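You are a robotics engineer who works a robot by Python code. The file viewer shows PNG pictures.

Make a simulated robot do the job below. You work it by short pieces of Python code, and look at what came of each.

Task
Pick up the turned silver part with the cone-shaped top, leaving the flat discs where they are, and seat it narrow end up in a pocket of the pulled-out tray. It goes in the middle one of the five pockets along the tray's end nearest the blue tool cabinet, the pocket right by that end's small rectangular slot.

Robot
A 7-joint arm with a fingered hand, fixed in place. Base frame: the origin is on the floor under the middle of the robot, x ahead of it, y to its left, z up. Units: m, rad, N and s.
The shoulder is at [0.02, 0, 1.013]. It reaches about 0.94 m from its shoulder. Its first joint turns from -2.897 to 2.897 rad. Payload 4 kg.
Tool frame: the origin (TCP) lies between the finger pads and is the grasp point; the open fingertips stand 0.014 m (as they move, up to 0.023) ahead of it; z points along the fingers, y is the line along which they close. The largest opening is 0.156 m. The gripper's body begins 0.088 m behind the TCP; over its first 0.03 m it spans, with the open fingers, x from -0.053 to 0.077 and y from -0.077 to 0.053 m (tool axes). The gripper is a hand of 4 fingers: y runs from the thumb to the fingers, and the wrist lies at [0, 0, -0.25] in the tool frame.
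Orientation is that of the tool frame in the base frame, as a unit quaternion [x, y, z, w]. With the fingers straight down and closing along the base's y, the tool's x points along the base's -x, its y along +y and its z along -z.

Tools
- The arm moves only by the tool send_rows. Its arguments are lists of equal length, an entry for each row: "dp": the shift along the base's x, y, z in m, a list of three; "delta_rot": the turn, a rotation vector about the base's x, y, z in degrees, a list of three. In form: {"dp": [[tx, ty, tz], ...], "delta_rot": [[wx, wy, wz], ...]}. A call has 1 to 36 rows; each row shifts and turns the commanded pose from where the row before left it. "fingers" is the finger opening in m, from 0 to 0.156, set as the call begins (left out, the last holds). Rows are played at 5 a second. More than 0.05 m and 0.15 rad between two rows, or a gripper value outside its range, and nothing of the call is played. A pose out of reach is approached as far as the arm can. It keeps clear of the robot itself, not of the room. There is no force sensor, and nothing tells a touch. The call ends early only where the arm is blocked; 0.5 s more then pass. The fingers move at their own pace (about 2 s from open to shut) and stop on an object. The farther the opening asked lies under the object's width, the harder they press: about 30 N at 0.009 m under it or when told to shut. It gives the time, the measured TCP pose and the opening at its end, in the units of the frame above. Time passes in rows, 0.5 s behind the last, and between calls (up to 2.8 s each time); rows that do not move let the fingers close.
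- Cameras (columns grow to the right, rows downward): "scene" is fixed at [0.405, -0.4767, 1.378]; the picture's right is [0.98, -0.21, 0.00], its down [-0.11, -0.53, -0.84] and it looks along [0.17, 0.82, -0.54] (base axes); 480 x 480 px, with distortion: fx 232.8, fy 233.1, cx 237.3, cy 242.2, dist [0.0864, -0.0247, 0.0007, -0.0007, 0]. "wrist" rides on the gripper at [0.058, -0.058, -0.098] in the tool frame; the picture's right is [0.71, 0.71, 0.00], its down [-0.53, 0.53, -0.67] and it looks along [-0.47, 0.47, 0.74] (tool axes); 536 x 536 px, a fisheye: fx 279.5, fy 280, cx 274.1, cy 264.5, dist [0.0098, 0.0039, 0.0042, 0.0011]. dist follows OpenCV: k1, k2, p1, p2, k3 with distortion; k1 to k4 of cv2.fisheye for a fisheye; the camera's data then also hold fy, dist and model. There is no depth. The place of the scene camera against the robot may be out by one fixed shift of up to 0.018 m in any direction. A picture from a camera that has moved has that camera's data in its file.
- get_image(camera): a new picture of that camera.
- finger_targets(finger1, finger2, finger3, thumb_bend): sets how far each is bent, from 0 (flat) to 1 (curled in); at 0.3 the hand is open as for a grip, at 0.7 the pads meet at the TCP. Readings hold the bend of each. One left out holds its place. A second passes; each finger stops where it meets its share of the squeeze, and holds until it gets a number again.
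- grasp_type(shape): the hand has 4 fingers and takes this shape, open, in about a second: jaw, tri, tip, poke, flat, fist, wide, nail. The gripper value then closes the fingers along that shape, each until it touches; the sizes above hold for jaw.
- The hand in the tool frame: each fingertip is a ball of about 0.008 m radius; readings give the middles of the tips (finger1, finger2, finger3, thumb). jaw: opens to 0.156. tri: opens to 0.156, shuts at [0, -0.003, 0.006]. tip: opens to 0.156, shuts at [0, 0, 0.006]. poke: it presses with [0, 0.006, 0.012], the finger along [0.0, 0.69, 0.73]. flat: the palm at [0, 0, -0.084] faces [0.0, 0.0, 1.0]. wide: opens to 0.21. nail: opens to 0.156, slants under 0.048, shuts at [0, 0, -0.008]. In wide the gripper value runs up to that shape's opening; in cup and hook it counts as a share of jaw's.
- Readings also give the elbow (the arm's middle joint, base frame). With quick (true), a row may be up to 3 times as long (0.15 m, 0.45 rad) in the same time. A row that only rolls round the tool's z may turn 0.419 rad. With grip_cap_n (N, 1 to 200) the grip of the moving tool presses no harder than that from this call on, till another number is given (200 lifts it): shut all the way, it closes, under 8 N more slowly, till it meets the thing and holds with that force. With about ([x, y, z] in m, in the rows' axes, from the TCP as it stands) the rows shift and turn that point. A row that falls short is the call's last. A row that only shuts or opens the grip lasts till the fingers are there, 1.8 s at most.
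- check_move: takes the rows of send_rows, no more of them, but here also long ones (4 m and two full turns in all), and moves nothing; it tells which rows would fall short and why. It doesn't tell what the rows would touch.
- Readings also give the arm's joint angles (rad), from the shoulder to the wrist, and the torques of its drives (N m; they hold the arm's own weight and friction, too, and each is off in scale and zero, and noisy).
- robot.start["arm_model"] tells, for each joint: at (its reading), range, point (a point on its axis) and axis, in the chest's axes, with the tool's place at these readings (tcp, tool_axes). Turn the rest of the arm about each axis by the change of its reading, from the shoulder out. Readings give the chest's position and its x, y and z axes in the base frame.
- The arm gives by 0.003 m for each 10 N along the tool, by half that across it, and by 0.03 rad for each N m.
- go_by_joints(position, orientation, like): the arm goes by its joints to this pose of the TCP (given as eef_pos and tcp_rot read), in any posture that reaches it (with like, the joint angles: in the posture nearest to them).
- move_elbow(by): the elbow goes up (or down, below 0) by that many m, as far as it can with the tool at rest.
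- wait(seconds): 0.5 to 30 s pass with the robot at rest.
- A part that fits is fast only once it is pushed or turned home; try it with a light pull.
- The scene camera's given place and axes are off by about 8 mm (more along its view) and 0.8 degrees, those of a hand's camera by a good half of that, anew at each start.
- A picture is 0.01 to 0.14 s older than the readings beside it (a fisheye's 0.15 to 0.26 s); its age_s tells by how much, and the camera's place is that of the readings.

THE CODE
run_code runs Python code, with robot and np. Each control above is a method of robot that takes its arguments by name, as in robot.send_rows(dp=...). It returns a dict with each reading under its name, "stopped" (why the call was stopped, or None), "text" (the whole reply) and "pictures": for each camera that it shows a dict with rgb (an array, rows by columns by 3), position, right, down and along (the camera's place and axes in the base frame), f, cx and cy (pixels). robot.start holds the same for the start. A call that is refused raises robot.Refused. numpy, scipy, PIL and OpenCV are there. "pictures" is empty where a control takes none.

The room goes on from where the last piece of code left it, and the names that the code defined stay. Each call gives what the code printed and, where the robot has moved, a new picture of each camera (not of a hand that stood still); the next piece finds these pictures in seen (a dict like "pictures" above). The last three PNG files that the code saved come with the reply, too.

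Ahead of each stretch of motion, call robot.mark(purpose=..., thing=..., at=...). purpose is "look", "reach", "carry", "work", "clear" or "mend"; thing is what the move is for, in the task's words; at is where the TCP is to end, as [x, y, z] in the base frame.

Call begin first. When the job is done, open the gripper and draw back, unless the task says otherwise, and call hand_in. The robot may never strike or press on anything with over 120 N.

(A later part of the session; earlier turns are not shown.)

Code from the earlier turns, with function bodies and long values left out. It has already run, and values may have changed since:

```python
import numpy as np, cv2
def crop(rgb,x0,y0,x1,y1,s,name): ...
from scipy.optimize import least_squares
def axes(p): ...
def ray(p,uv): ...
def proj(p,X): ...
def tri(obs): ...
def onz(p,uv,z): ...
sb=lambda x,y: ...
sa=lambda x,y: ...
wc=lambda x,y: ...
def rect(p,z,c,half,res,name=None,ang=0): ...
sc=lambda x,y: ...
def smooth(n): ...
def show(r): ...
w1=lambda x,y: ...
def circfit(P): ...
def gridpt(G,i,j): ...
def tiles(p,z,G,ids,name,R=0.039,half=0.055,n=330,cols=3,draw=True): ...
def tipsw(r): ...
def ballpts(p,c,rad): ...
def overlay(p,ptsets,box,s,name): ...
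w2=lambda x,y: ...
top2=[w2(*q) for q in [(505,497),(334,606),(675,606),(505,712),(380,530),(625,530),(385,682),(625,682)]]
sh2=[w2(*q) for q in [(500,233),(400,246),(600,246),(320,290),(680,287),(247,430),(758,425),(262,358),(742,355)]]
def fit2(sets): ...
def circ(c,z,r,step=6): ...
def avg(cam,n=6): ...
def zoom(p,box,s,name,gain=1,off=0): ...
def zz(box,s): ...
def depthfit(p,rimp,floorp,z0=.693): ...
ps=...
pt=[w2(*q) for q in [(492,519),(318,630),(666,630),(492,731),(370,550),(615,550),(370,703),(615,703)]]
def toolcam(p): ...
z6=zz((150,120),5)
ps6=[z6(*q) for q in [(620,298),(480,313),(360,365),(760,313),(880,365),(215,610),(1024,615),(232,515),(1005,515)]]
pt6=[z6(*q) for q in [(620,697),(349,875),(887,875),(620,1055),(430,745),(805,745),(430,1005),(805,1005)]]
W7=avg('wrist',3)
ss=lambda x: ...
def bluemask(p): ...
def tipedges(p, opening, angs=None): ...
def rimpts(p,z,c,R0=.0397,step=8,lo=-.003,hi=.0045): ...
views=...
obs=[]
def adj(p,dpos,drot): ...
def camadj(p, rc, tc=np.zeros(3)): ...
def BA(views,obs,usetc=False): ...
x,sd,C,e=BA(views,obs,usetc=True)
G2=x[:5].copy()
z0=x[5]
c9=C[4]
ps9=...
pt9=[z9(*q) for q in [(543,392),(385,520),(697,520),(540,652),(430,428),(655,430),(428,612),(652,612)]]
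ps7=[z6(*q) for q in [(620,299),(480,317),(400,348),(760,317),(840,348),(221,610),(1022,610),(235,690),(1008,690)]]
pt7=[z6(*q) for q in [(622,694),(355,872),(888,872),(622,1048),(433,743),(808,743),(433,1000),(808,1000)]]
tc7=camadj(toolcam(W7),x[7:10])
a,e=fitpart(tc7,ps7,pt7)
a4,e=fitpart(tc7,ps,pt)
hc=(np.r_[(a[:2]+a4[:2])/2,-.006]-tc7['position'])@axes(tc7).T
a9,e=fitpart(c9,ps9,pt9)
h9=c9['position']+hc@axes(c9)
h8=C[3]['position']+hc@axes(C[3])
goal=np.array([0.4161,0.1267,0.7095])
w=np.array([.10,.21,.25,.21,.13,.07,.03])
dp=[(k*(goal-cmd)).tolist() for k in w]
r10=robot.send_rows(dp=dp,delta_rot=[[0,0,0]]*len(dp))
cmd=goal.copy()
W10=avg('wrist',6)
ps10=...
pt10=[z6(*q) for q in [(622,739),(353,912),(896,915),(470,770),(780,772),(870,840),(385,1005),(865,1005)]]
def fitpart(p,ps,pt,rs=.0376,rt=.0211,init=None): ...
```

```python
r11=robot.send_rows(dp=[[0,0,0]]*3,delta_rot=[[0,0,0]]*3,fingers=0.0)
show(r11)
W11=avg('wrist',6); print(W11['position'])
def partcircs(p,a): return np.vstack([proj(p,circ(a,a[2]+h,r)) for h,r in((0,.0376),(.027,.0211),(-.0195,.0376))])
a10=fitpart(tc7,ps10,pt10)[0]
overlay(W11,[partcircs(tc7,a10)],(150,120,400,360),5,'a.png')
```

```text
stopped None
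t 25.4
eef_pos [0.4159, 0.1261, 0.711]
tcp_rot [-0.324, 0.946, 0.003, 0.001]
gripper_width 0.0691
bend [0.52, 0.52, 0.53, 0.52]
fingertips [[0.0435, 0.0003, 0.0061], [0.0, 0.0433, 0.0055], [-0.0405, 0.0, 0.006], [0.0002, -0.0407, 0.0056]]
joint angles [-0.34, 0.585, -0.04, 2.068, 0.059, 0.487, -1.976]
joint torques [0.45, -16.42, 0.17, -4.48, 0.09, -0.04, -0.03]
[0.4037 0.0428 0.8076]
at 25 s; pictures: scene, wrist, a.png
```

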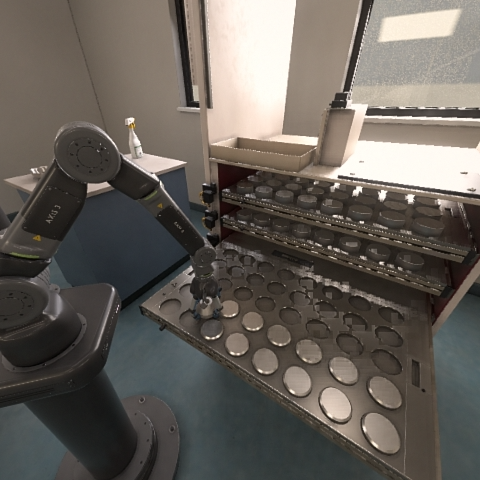

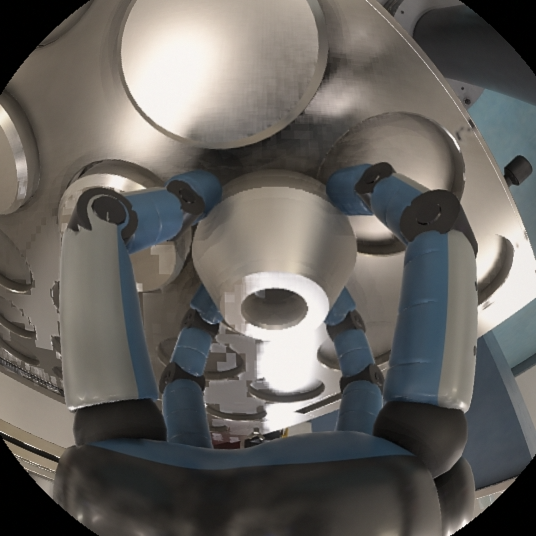

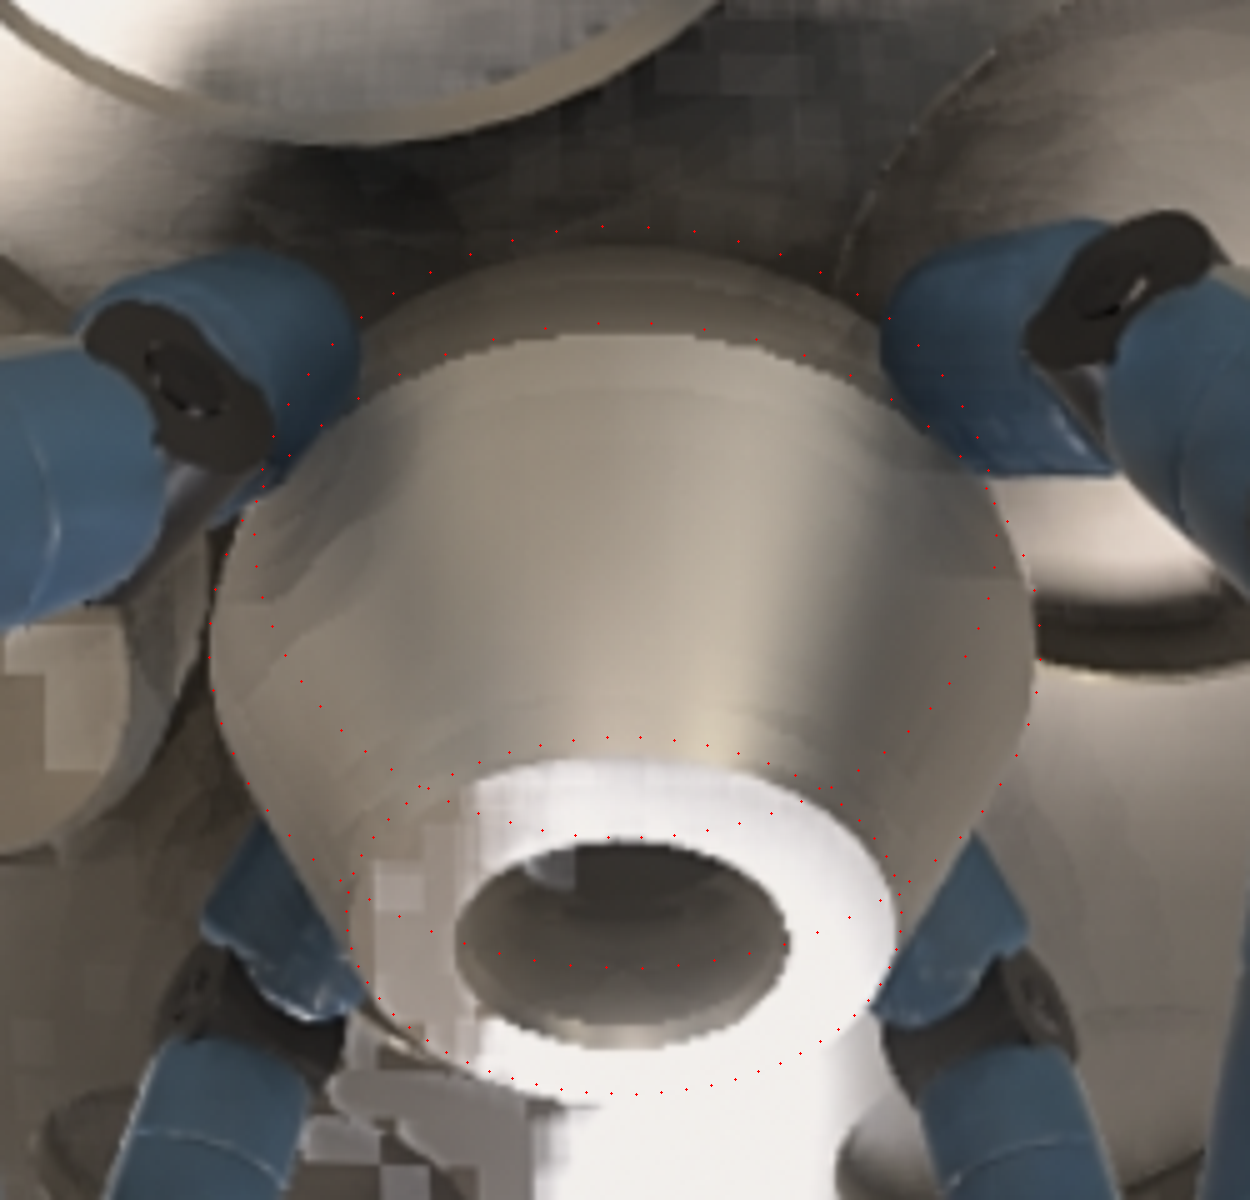

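```python
robot.mark(purpose='carry',thing='turned silver part with the cone-shaped top',at=[0.428,0.318,0.709])
dp=[[0,0,z] for z in (0.002,0.005,0.007,0.005,0.003)]
r12=robot.send_rows(dp=dp,delta_rot=[[0,0,0]]*len(dp))
cmd=cmd+np.sum(dp,0); show(r12)
W12a=robot.get_image(camera='wrist')['pictures']['wrist']
W12=avg('wrist',6); print(W12['position'])
overlay(W12,[partcircs(tc7,a10)],(150,120,400,360),5,'a.png')
```

```text
stopped None
t 26.8
eef_pos [0.4154, 0.126, 0.731]
tcp_rot [-0.323, 0.946, 0.002, 0.001]
gripper_width 0.0691
bend [0.52, 0.52, 0.53, 0.52]
fingertips [[0.0435, 0.0003, 0.0061], [0.0, 0.0433, 0.0055], [-0.0405, 0.0, 0.006], [0.0002, -0.0407, 0.0056]]
joint angles [-0.372, 0.531, -0.075, 2.077, 0.082, 0.534, -1.993]
joint torques [-0.43, -17.21, -0.44, -5.62, 0.09, 0.11, -0.05]
[0.4049 0.0423 0.8292]
at 27 s; pictures: scene, wrist, a.png
```

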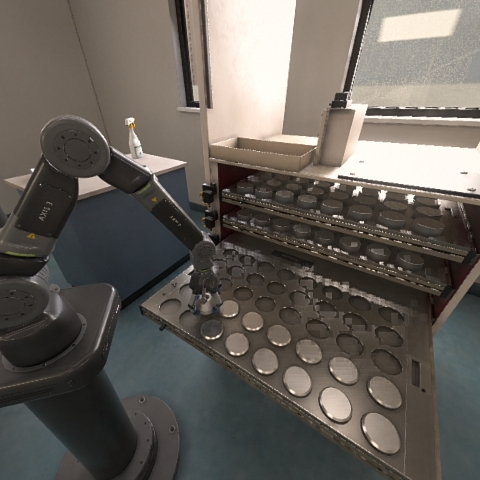

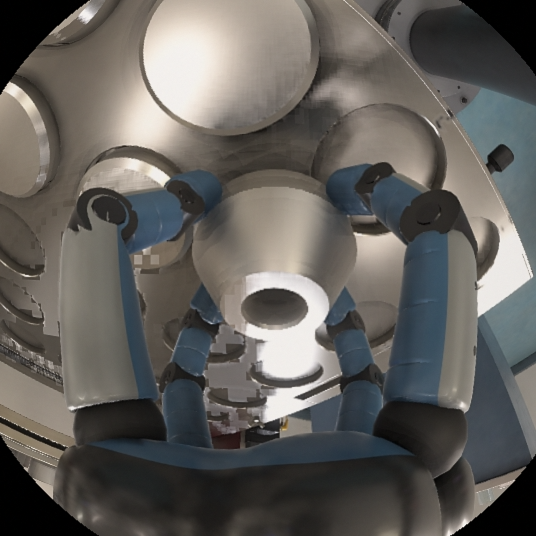

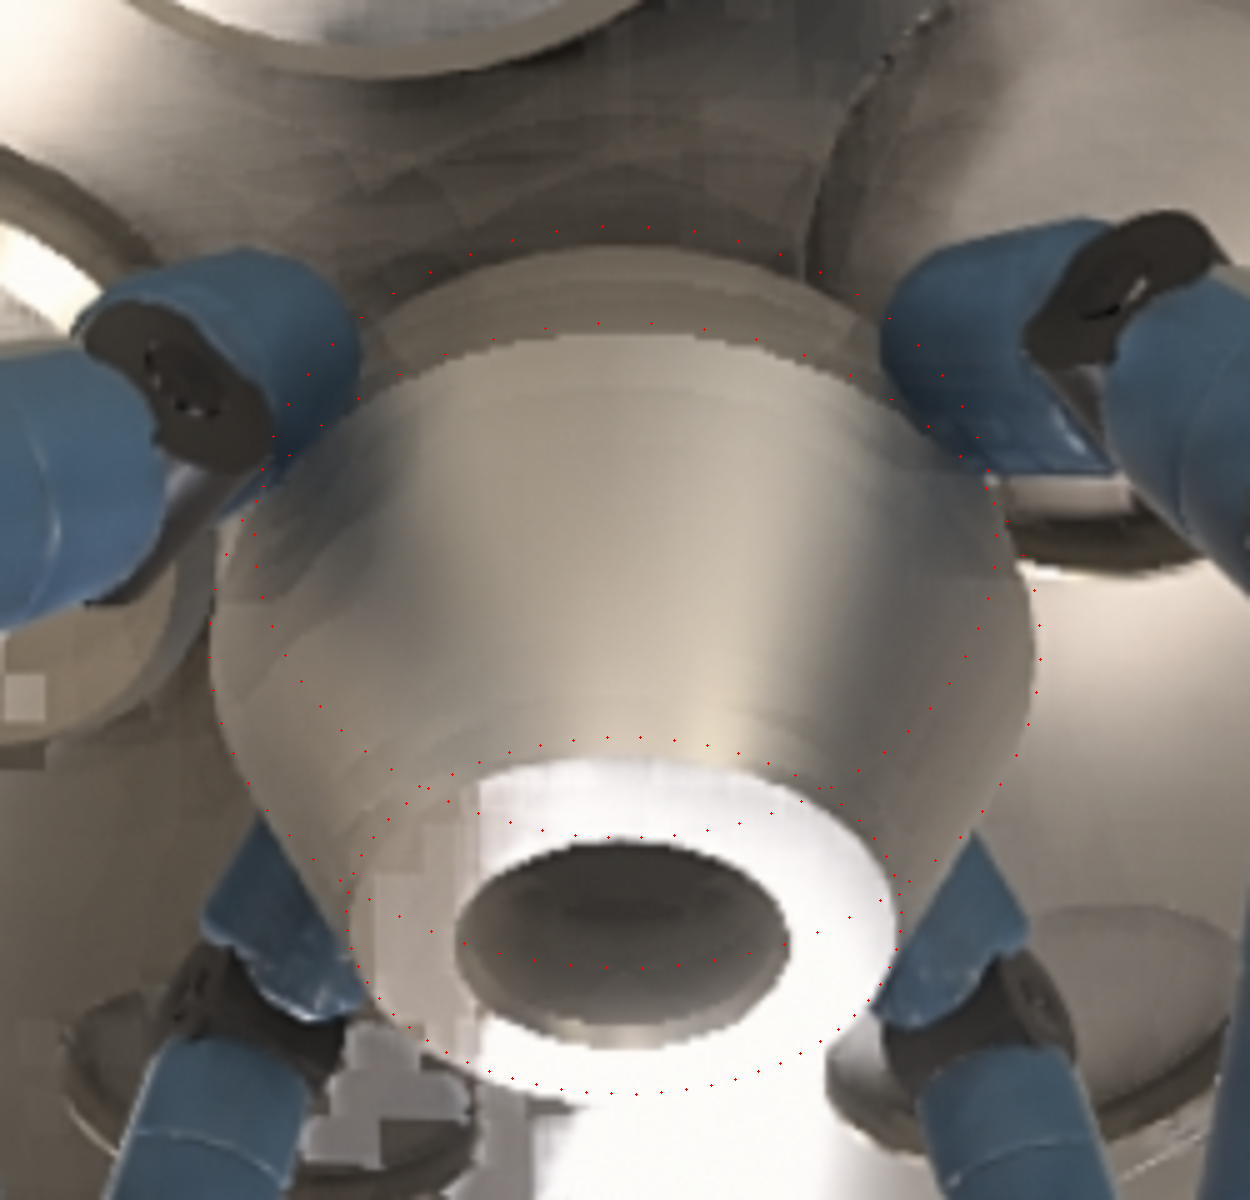

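```python
goal=np.array([0.4286,0.3176,0.7165]); n=16; t=np.linspace(0,1,n+1); s=10*t**3-15*t**4+6*t**5
z=cmd[2]+(goal[2]-cmd[2])*ss((t-0.5)/0.5)
P=np.c_[cmd[0]+s*(goal[0]-cmd[0]),cmd[1]+s*(goal[1]-cmd[1]),z]
dp=np.diff(P,axis=0).tolist()
r13=robot.send_rows(dp=dp,delta_rot=[[0,0,0]]*n)
cmd=cmd+np.sum(dp,0); show(r13); print(cmd)
W13=avg('wrist',6); print({k:v for k,v in W13.items() if k!='rgb'})
overlay(W13,[partcircs(tc7,a10)],(150,120,400,360),5,'a.png')
```

```text
stopped None
t 30.2
eef_pos [0.4285, 0.3149, 0.7176]
tcp_rot [-0.323, 0.946, 0.001, 0.001]
gripper_width 0.0691
bend [0.52, 0.52, 0.53, 0.52]
fingertips [[0.0435, 0.0003, 0.0061], [0.0, 0.0433, 0.0055], [-0.0405, 0.0, 0.006], [0.0002, -0.0407, 0.0056]]
joint angles [-0.705, 0.764, -0.061, 1.679, 0.068, 0.698, -1.621]
joint torques [0.15, -20.72, -0.42, -6.74, 0.08, -0.04, 0.03]
[0.4286 0.3176 0.7165]
{'position': array([0.4175, 0.2335, 0.8159]), 'right': array([-0.9919,  0.1268, -0.0003]), 'down': array([0.0938, 0.7357, 0.6709]), 'along': array([ 0.0852,  0.6654, -0.7416]), 'f': 279.5, 'cx': 274.1, 'cy': 264.5, 'fy': 280.0, 'dist': array([0.0098, 0.0039, 0.0042, 0.0011]), 'model': 'fisheye', 'age_s': 0.192}
at 30 s; pictures: scene, wrist, a.png
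```

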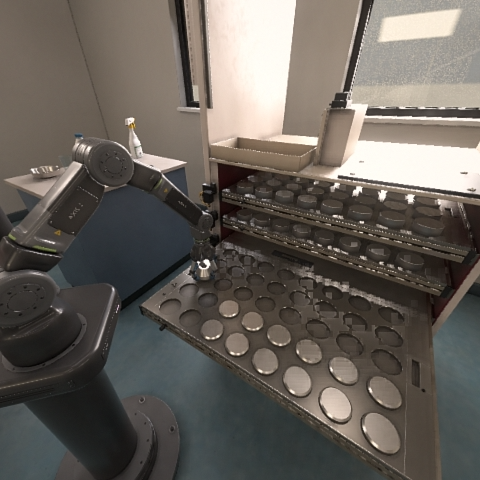

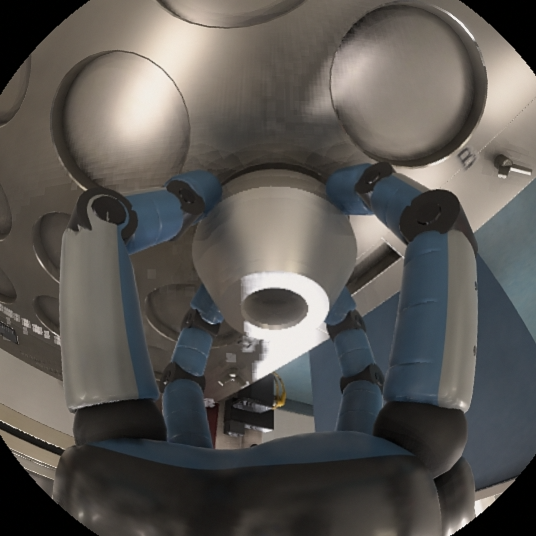

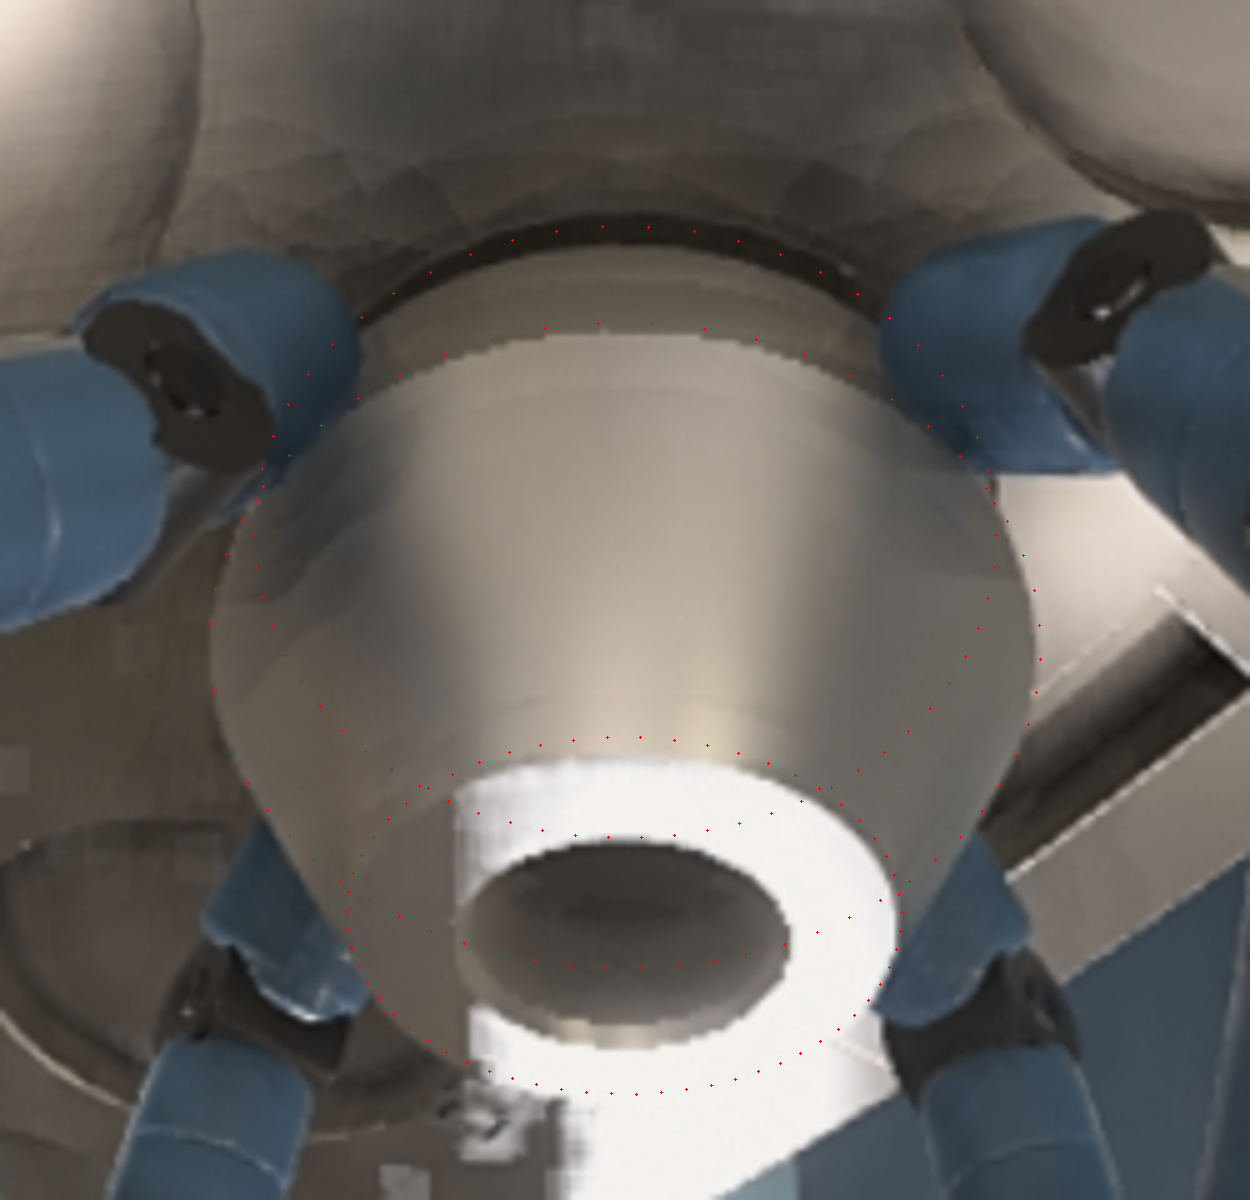

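```python
G=G2.copy()
def addview(p,ids,z=None):
    views.append((p,cmd.copy(),None,ids)); vi=len(views)-1
    pp=camadj(p,x[7:10],x[10:13])
    for ij in ids:
        P=rimpts(pp,z0,gridpt(G,*ij),lo=-.003,hi=.003,step=6); obs.append((vi,ij,P)); print(ij,len(P),end='; ')
    return vi
v13=addview(W13,[(0,1),(1,2),(1,1)])
obs.append((v13,(0,2),np.array([z6(*q) for q in [(630,212),(540,220),(460,248),(385,298),(720,219),(800,245),(870,285)]])))
v11=addview(W11,[(1,0)])
v12=addview(W12,[(1,0)])
x,sd,C,e=BA(views,obs,usetc=True)
print(); print(x[:13].round(4),sd[:13].round(4),e,sep='\n'); print((x[13:].reshape(-1,6)*1000).round(1))
G3=x[:5].copy(); z0=x[5]; c13=C[v13]
ps13=[z6(*q) for q in [(625,332),(500,346),(400,385),(300,458),(750,345),(860,385),(210,640),(1036,640),(228,560),(1018,560)]]
pt13=[z6(*q) for q in [(622,757),(899,930),(480,785),(780,790),(870,855),(868,1020)]]
pb13=[z6(*q) for q in [(625,245),(520,257),(440,285),(380,322),(730,256),(810,284),(870,320)]]
for nm,c in (('13',c13),('11',C[v11])):
    a,e=fitpart(c,ps13,pt13,init=np.r_[c['position'][:2]+[.011,.082],c['position'][2]-.094]); print(nm,a.round(4),e,'bottom over tray',round(a[2]-.0195-z0,4))
    for dz in(-.001,0,.001):
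        X=onz(c,pb13,a[2]-.0195+dz); f=least_squares(lambda q:np.linalg.norm(X[:,:2]-q,axis=1)-.0374,a[:2]); print('   bottom edge',dz,f.x.round(4))
    print('   tips over tray',(c['position']+hc@axes(c))[2]-.008-z0)
print('target',gridpt(G3,0,2).round(4))
overlay(c13,[np.vstack([proj(c13,circ(gridpt(G3,*ij),z0,x[6],5)) for ij in((0,1),(1,2),(1,1),(0,2),(1,3),(0,3))])],(30,0,510,360),3,'a.png')
```

```text
(0, 1) 42; (1, 2) 45; (1, 1) 8; (1, 0) 42; (1, 0) 44; 
[ 0.2844  0.1729 -0.7856  0.0984  0.1006  0.6937  0.0396  0.0011 -0.0007 -0.0002  0.     -0.0023 -0.002 ]
[0.0011 0.0011 0.0022 0.0002 0.0002 0.003  0.0001 0.0013 0.0016 0.0017 0.001  0.0022 0.0023]
0.8259344016107614
[[-0.6 -0.3  0.7 -1.  -0.6  0.6]
 [-0.6  0.6  0.5  0.5  0.4  0.3]
 [-0.1 -0.5 -0.4 -0.4 -0.1 -0.4]
 [ 0.8  0.4 -0.6 -0.4  0.   0.1]
 [ 0.1  1.2  0.1  0.8  0.8 -0.8]
 [-0.5 -1.2  0.6  0.3  1.1  0.3]
 [ 0.8 -0.2  0.1 -0.  -0.5 -0.1]
 [-0.1  0.  -1.  -0.3 -0.4  0. ]]
13 [0.427  0.3118 0.7238] 0.3133069744709288 bottom over tray 0.0106
   bottom edge -0.001 [0.4269 0.3128]
   bottom edge 0 [0.4268 0.3124]
   bottom edge 0.001 [0.4268 0.312 ]
   tips over tray 0.01088732538001691
11 [0.4147 0.1221 0.7151] 0.3100714922172387 bottom over tray 0.0019
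   bottom edge -0.001 [0.4145 0.1231]
   bottom edge 0 [0.4145 0.1227]
   bottom edge 0.001 [0.4144 0.1224]
   tips over tray 0.0022145699584771306
target [0.4267 0.3151]
at 30 s; pictures: a.png
```

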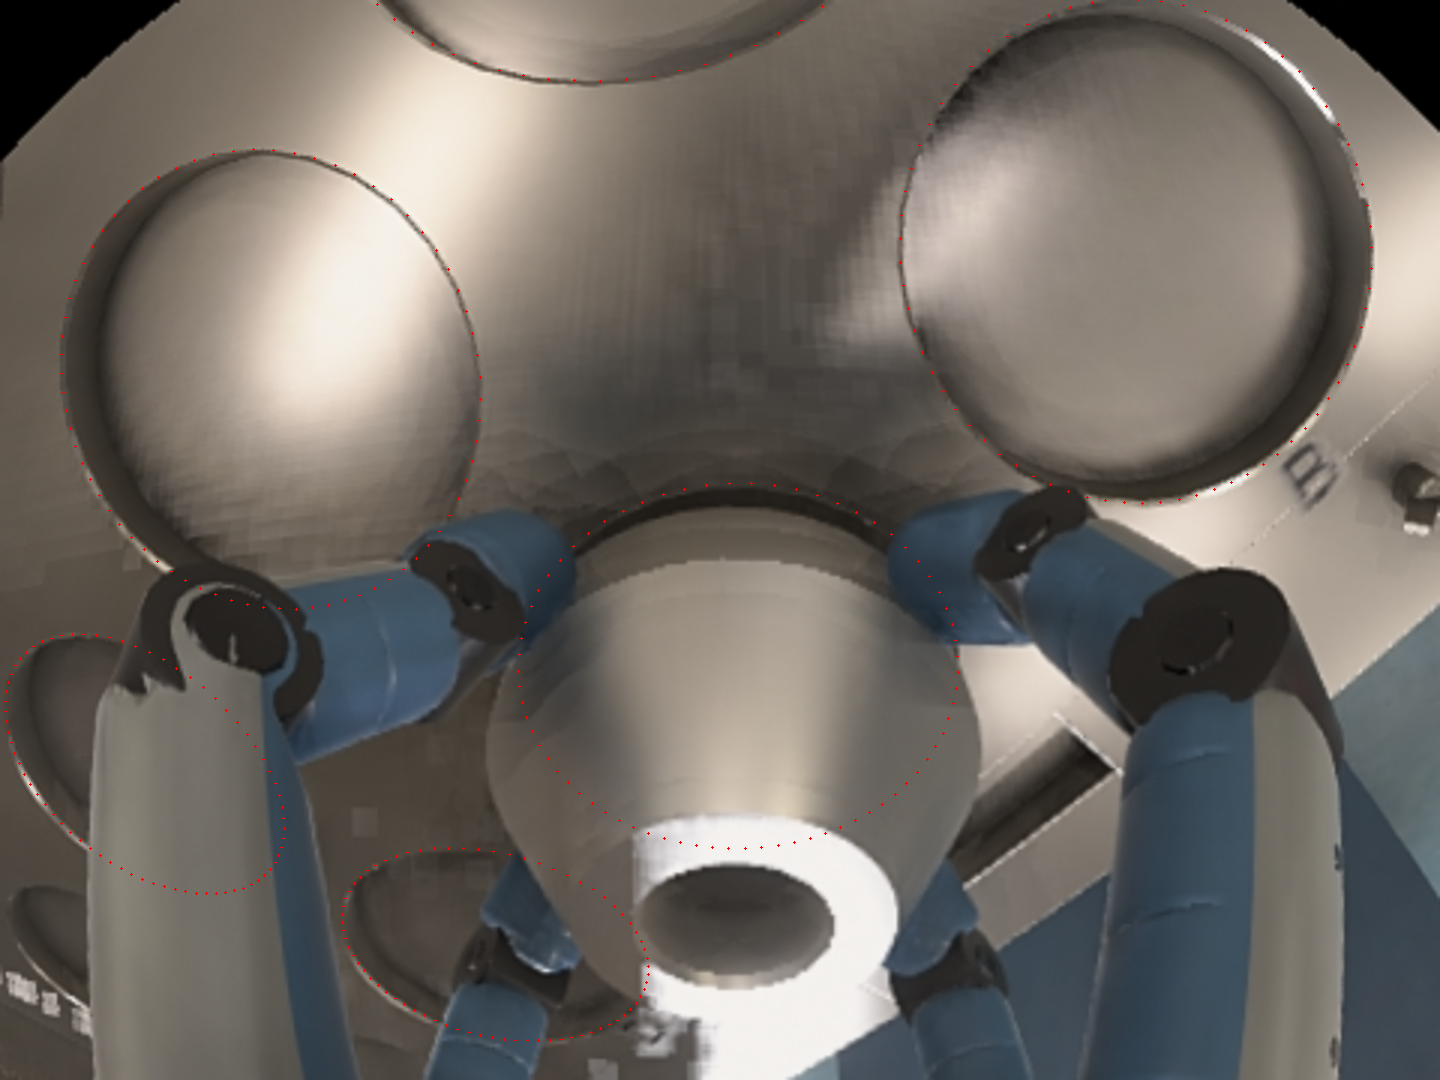

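```python
dp=[[-0.0001,0.0014,-0.001],[-0.0001,0.0008,-0.0025],[0,0,-0.0025],[0,0,-0.002],[0,0,-0.001]]
r14=robot.send_rows(dp=dp,delta_rot=[[0,0,0]]*len(dp))
cmd=cmd+np.sum(dp,0); show(r14); print(cmd)
W14=avg('wrist',6); print(W14['position'])
G=G3.copy()
v14=addview(W14,[(0,1),(1,2),(1,1),(1,3),(0,3)])
x,sd,C,e=BA(views,obs,usetc=True); print(); print(x[:13].round(4),e); print((x[13:].reshape(-1,6)*1000).round(1)[-4:])
G3=x[:5].copy(); z0=x[5]
for nm,c in (('13',C[v13]),('14',C[v14])):
    a,e=fitpart(c,ps13,pt13,init=np.r_[c['position'][:2]+[.011,.082],c['position'][2]-.094]); print(nm,a.round(4),e,'bottom over tray',round(a[2]-.0195-z0,4))
    for dz in(-.001,0):
        X=onz(c,pb13,a[2]-.0195+dz); f=least_squares(lambda q:np.linalg.norm(X[:,:2]-q,axis=1)-.0374,a[:2]); print('   bottom edge',dz,f.x.round(4))
    print('   tips over tray',(c['position']+hc@axes(c))[2]-.008-z0)
print('target',gridpt(G3,0,2).round(4))
c14=C[v14]
overlay(c14,[proj(c14,circ(gridpt(G3,0,2),z0,x[6],5))],(190,145,360,235),8,'a.png')
overlay(W14,[partcircs(tc7,a10)],(150,120,400,360),5,'b.png')
```

```text
stopped None
t 31.4
eef_pos [0.4284, 0.3179, 0.7099]
tcp_rot [-0.324, 0.946, 0.001, -0.001]
gripper_width 0.0691
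bend [0.52, 0.52, 0.53, 0.52]
fingertips [[0.0435, 0.0003, 0.0061], [0.0, 0.0433, 0.0055], [-0.0405, 0.0, 0.006], [0.0002, -0.0407, 0.0056]]
joint angles [-0.707, 0.785, -0.058, 1.667, 0.068, 0.691, -1.616]
joint torques [-0.12, -18.94, -0.3, -6.0, 0.09, -0.17, 0.04]
[0.4284 0.3198 0.7075]
[0.4169 0.2363 0.8077]
(0, 1) 41; (1, 2) 47; (1, 1) 7; (1, 3) 32; (0, 3) 34; 
[ 0.2842  0.1729 -0.7858  0.0984  0.1005  0.6935  0.0397  0.0023 -0.0002  0.0002  0.0001 -0.0023 -0.002 ] 0.8416558863390904
[[-0.7 -1.2  0.4  0.4  0.9 -0.4]
 [ 0.8 -0.2  0.1 -0.  -0.6 -0.1]
 [-0.1  0.1 -1.  -0.2 -0.4  0. ]
 [ 0.4 -0.2  0.4 -0.9  1.1  1.3]]
13 [0.4268 0.3116 0.7236] 0.3153902883323273 bottom over tray 0.0106
   bottom edge -0.001 [0.4266 0.3126]
   bottom edge 0 [0.4266 0.3122]
   tips over tray 0.01078497408717849
14 [0.4269 0.3154 0.7153] 0.3196435338904133 bottom over tray 0.0023
   bottom edge -0.001 [0.4267 0.3163]
   bottom edge 0 [0.4267 0.3159]
   tips over tray 0.002457379769100987
target [0.4263 0.3149]
at 31 s; pictures: scene, wrist, a.png, b.png
```

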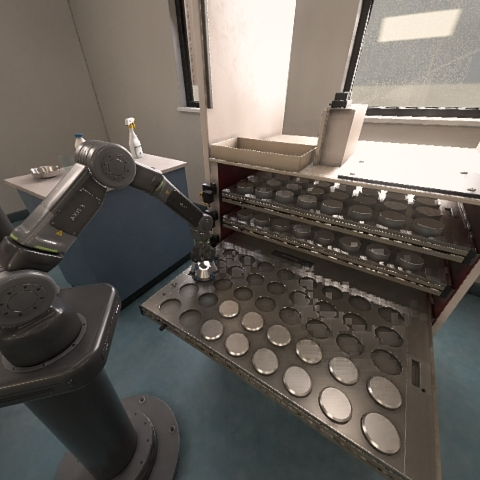

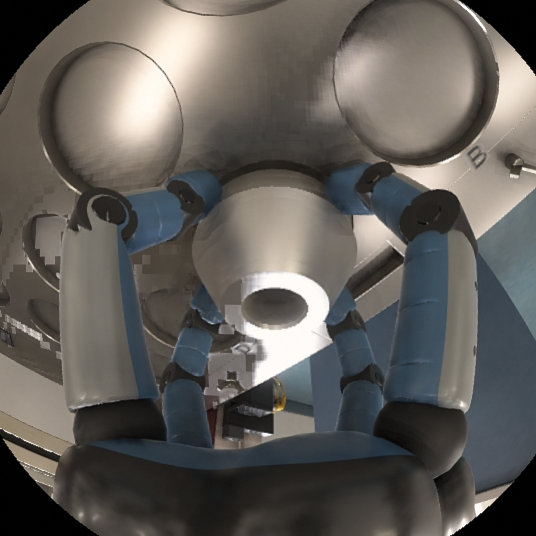

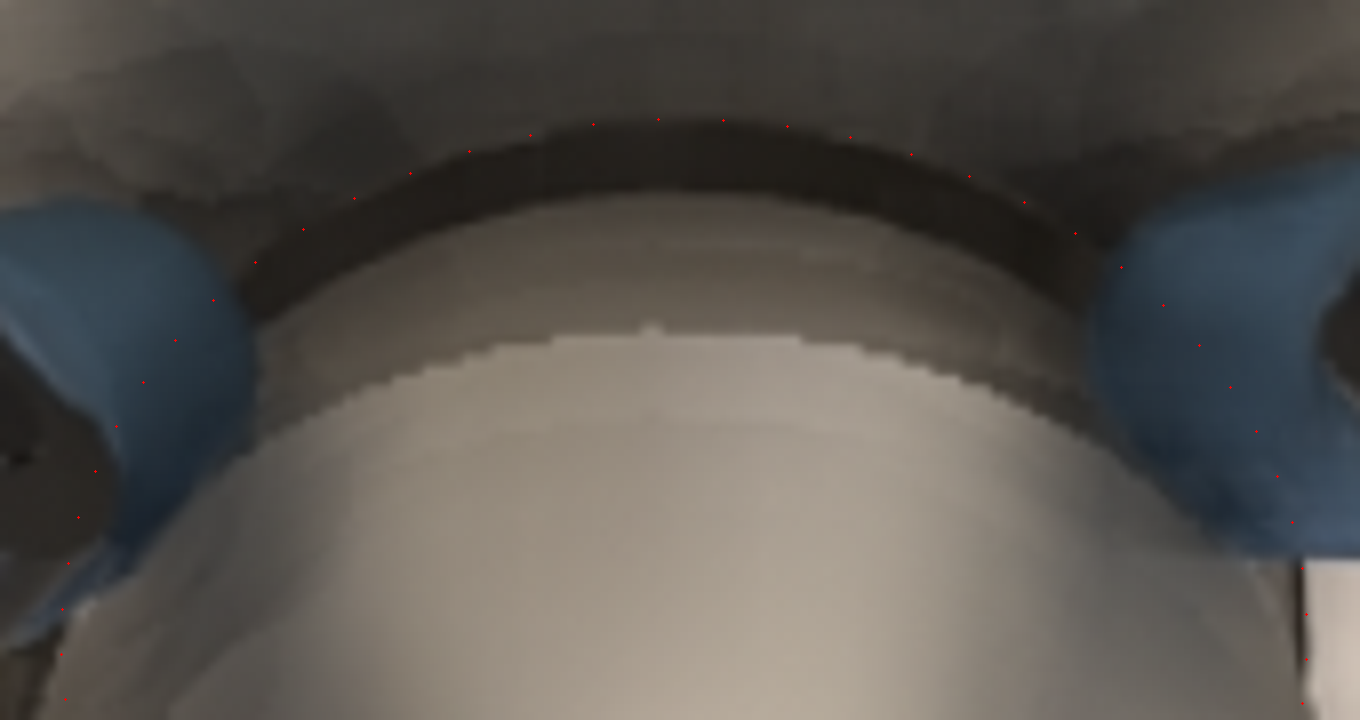

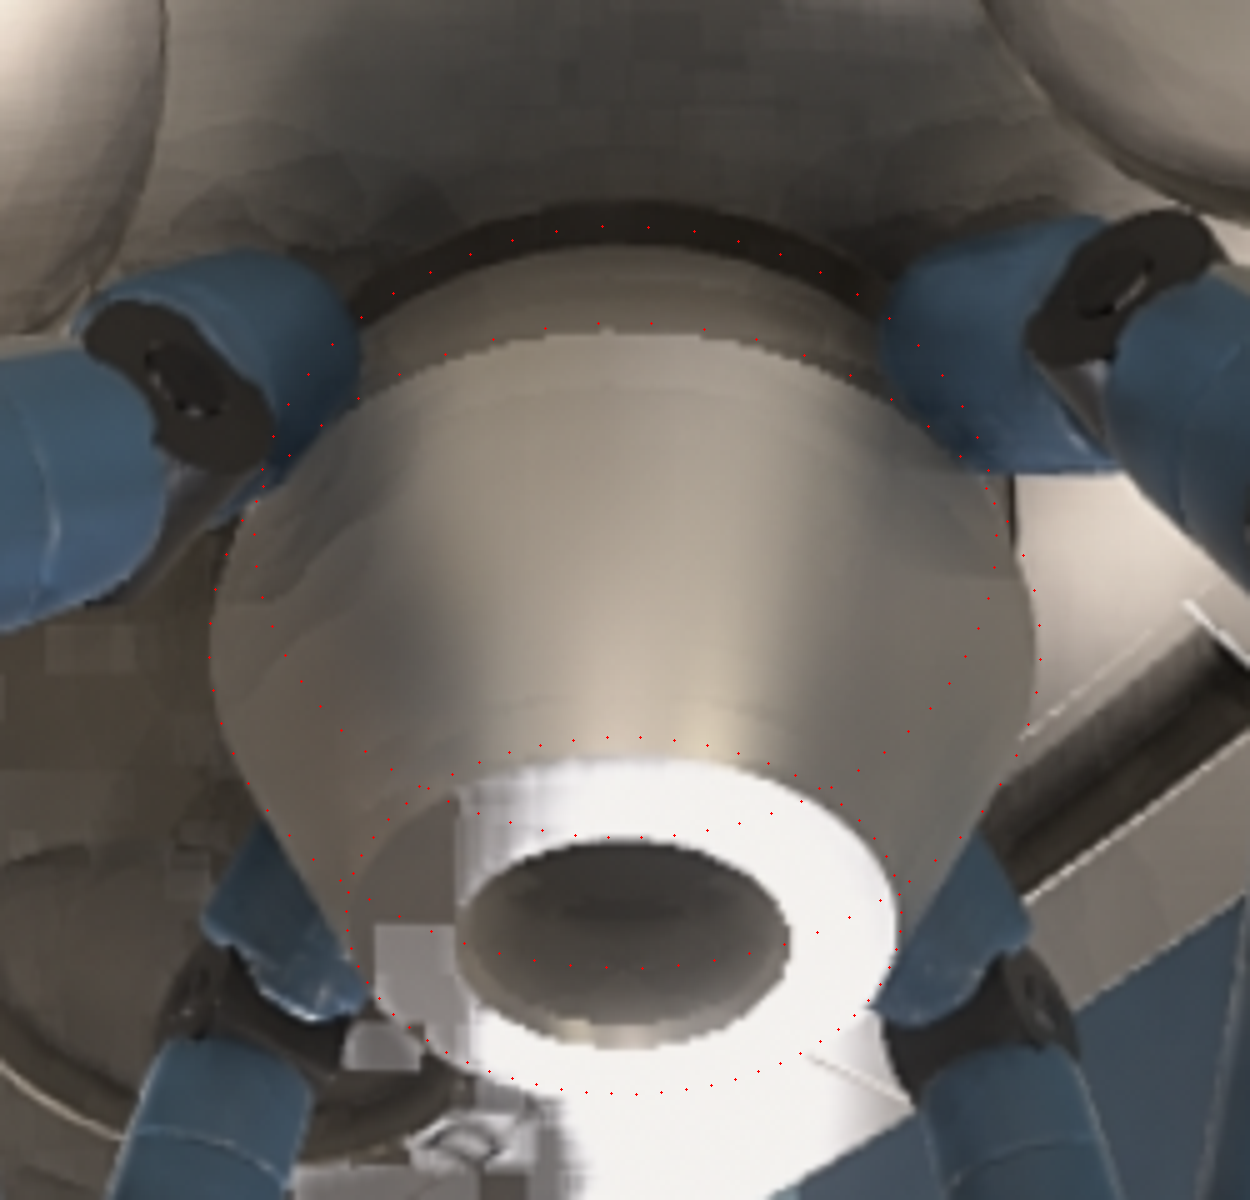

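```python
dp=[[-0.0005,-0.0013,0],[0,0,-0.0007],[0,0,-0.0007]]
r15=robot.send_rows(dp=dp,delta_rot=[[0,0,0]]*len(dp))
cmd=cmd+np.sum(dp,0); show(r15); print(cmd)
W15=avg('wrist',6); print(W15['position'])
G=G3.copy()
v15=addview(W15,[(0,1),(1,2),(1,1),(1,3),(0,3)])
x,sd,C,e=BA(views,obs,usetc=True); print(); print(x[:13].round(4),e); print((x[13:].reshape(-1,6)*1000).round(1)[-4:])
G3=x[:5].copy(); z0=x[5]
def report(nm,c):
    a,e=fitpart(c,ps13,pt13,init=np.r_[c['position'][:2]+[.011,.082],c['position'][2]-.094]); print(nm,a.round(4),e,'bottom over tray',round(a[2]-.0195-z0,4))
    for dz in(-.001,0):
        X=onz(c,pb13,a[2]-.0195+dz); f=least_squares(lambda q:np.linalg.norm(X[:,:2]-q,axis=1)-.0374,a[:2]); print('   bottom edge',dz,f.x.round(4))
    print('   tips over tray',(c['position']+hc@axes(c))[2]-.008-z0)
report('14',C[v14]); report('15',C[v15])
print('target',gridpt(G3,0,2).round(4))
c15=C[v15]
overlay(c15,[proj(c15,circ(gridpt(G3,0,2),z0,x[6],5))],(190,145,360,235),8,'a.png')
overlay(W15,[partcircs(tc7,a10)],(150,120,400,360),5,'b.png')
```

```text
stopped None
t 32.2
eef_pos [0.4284, 0.3176, 0.7098]
tcp_rot [-0.324, 0.946, 0.002, -0.001]
gripper_width 0.0691
bend [0.52, 0.52, 0.53, 0.52]
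fingertips [[0.0435, 0.0003, 0.0061], [0.0, 0.0433, 0.0055], [-0.0405, 0.0, 0.006], [0.0001, -0.0407, 0.0053]]
joint angles [-0.705, 0.785, -0.056, 1.667, 0.068, 0.691, -1.618]
joint torques [1.06, -17.14, -0.44, -4.35, -0.13, -0.05, 0.05]
[0.4279 0.3185 0.7061]
[0.4169 0.236  0.8076]
(0, 1) 41; (1, 2) 47; (1, 1) 7; (1, 3) 33; (0, 3) 35; 
[ 0.284   0.1729 -0.7859  0.0985  0.1004  0.6934  0.0397  0.0036 -0.0001  0.0005  0.0002 -0.0023 -0.002 ] 0.8525486085862957
[[ 0.8 -0.1  0.1  0.  -0.6 -0.1]
 [-0.1  0.2 -1.  -0.2 -0.4 -0. ]
 [ 0.2 -0.2  0.3 -0.6  0.8  1. ]
 [ 0.3 -0.1  0.2 -1.5  1.2  0.8]]
14 [0.4267 0.3153 0.7152] 0.32126087497650624 bottom over tray 0.0023
   bottom edge -0.001 [0.4265 0.3162]
   bottom edge 0 [0.4264 0.3159]
   tips over tray 0.00241075132537405
15 [0.4267 0.3151 0.715 ] 0.3237587659895411 bottom over tray 0.0021
   bottom edge -0.001 [0.4265 0.316 ]
   bottom edge 0 [0.4264 0.3156]
   tips over tray 0.002179667339518798
target [0.4261 0.3148]
at 32 s; pictures: scene, wrist, a.png, b.png
```

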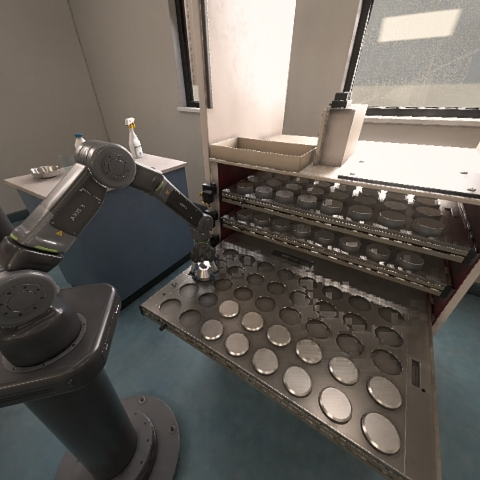

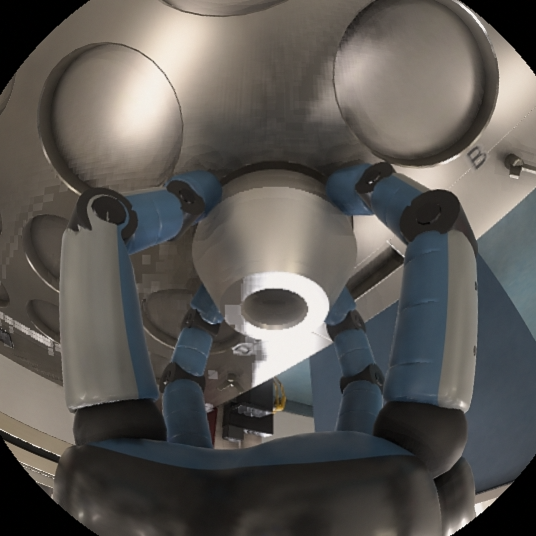

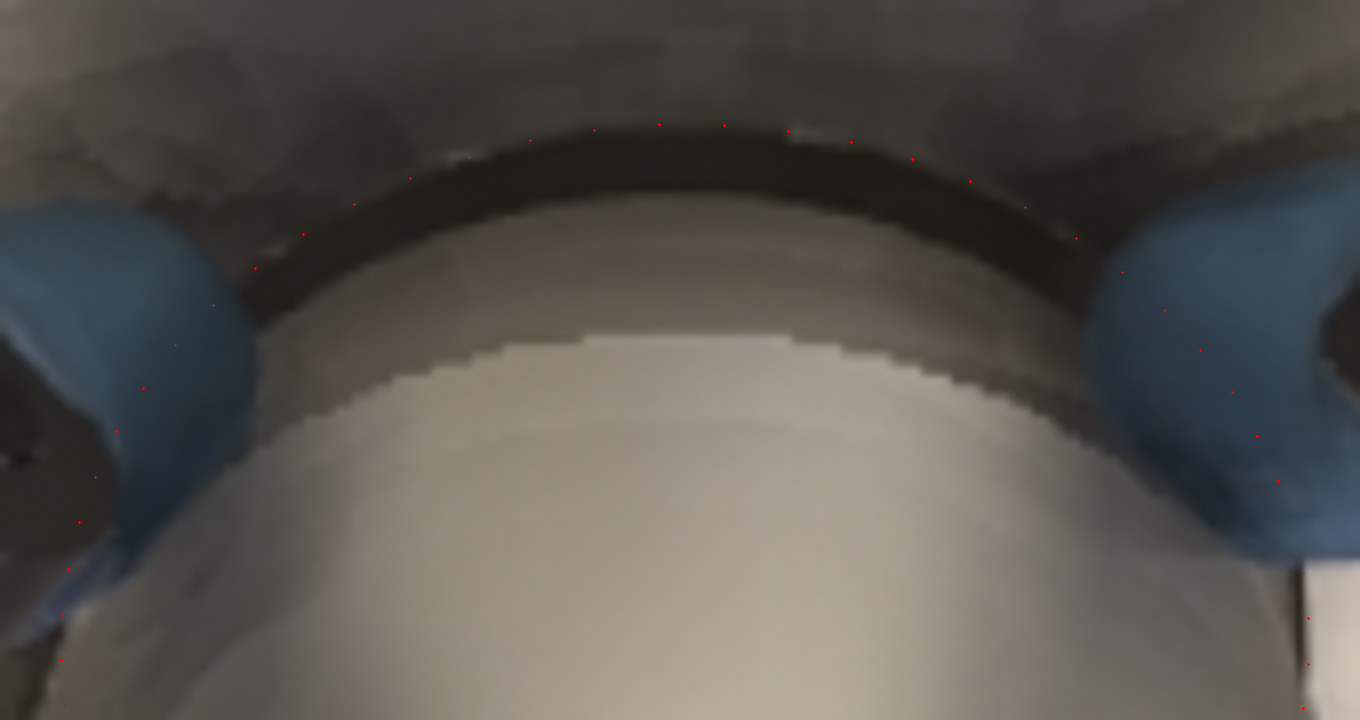

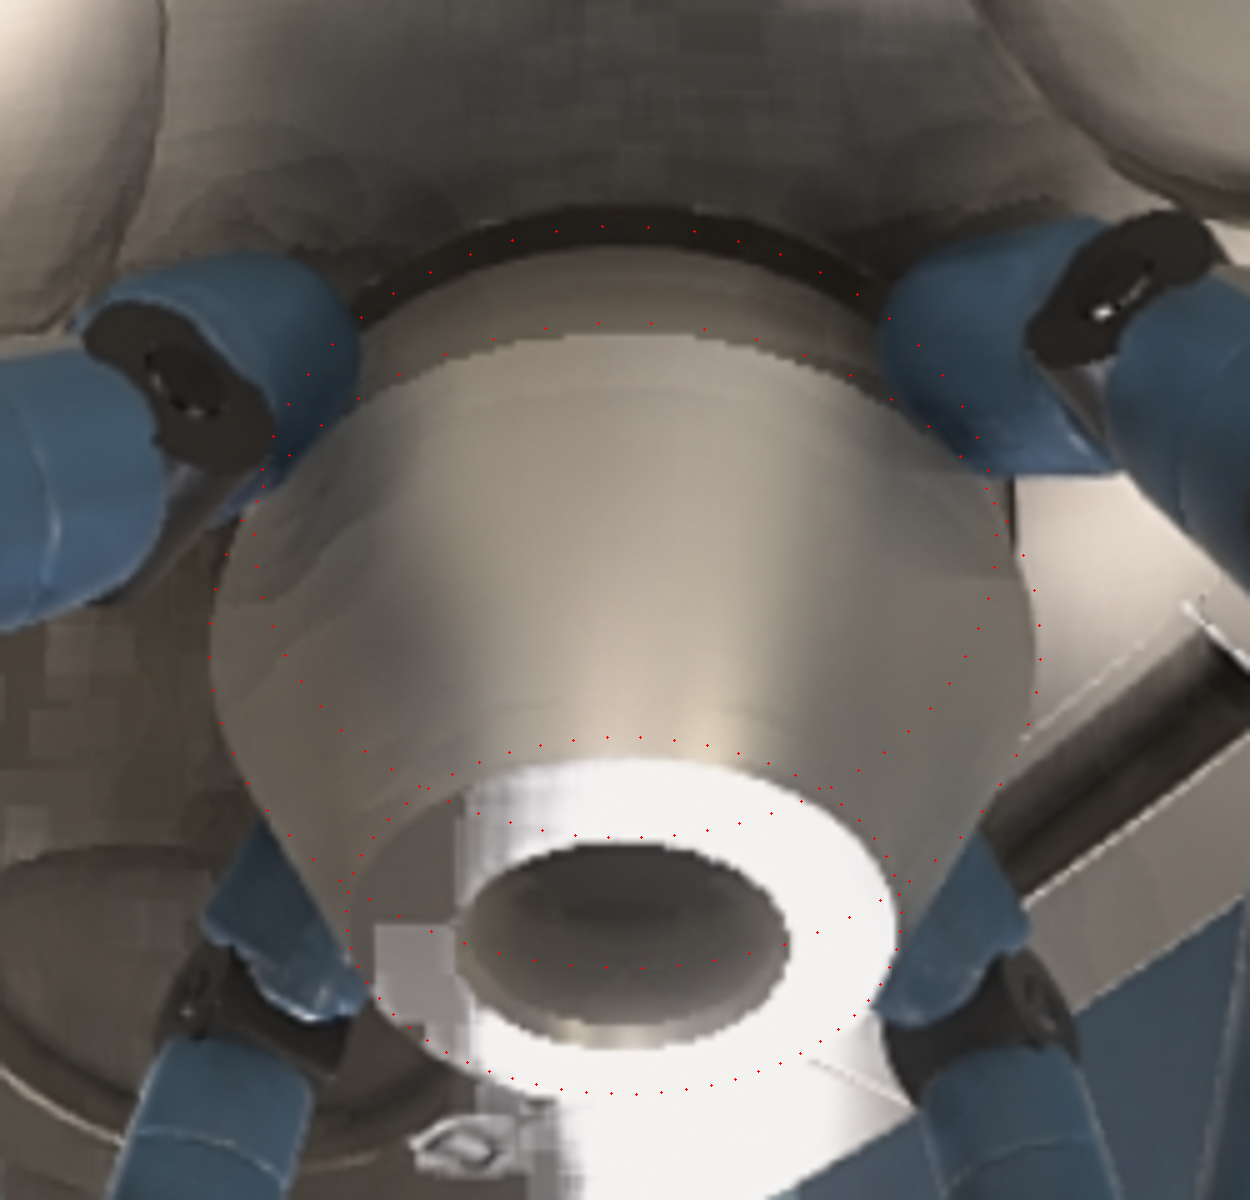

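```python
dp=[[0,-0.0003,0.003],[0,-0.0003,0.0008],[0,0,-0.0012],[0,0,-0.0012]]
r16=robot.send_rows(dp=dp,delta_rot=[[0,0,0]]*len(dp))
cmd=cmd+np.sum(dp,0); show(r16); print(cmd)
W16=avg('wrist',6); print(W16['position'])
G=G3.copy()
v16=addview(W16,[(0,1),(1,2),(1,1),(1,3),(0,3)])
x,sd,C,e=BA(views,obs,usetc=True); print(); print(x[:13].round(4),e)
G3=x[:5].copy(); z0=x[5]
report('15',C[v15]); report('16',C[v16])
print('target',gridpt(G3,0,2).round(4))
c16=C[v16]
overlay(c16,[proj(c16,circ(gridpt(G3,0,2),z0,x[6],5))],(190,145,360,235),8,'a.png')
```

```text
stopped None
t 33.3
eef_pos [0.4278, 0.3161, 0.71]
tcp_rot [-0.323, 0.946, 0.002, -0.001]
gripper_width 0.0691
bend [0.52, 0.52, 0.53, 0.52]
fingertips [[0.0435, 0.0003, 0.0061], [0.0, 0.0433, 0.0055], [-0.0405, 0.0, 0.006], [0.0001, -0.0407, 0.0053]]
joint angles [-0.703, 0.784, -0.056, 1.672, 0.066, 0.688, -1.618]
joint torques [0.23, -17.95, -0.67, -5.32, -0.11, 0.03, -0.01]
[0.4279 0.3179 0.7075]
[0.4165 0.2345 0.8083]
(0, 1) 43; (1, 2) 45; (1, 1) 10; (1, 3) 29; (0, 3) 34; 
[ 0.2839  0.1729 -0.7859  0.0985  0.1004  0.6935  0.0397  0.0039  0.      0.0006  0.0002 -0.0023 -0.002 ] 0.8553212633335641
15 [0.4266 0.315  0.715 ] 0.3243075360638661 bottom over tray 0.002
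   bottom edge -0.001 [0.4264 0.3159]
   bottom edge 0 [0.4263 0.3156]
   tips over tray 0.0021576025478974303
16 [0.4263 0.3136 0.715 ] 0.3242293728062612 bottom over tray 0.002
   bottom edge -0.001 [0.4261 0.3145]
   bottom edge 0 [0.426  0.3141]
   tips over tray 0.002178536942051279
target [0.4259 0.3148]
at 33 s; pictures: scene, wrist, a.png
```

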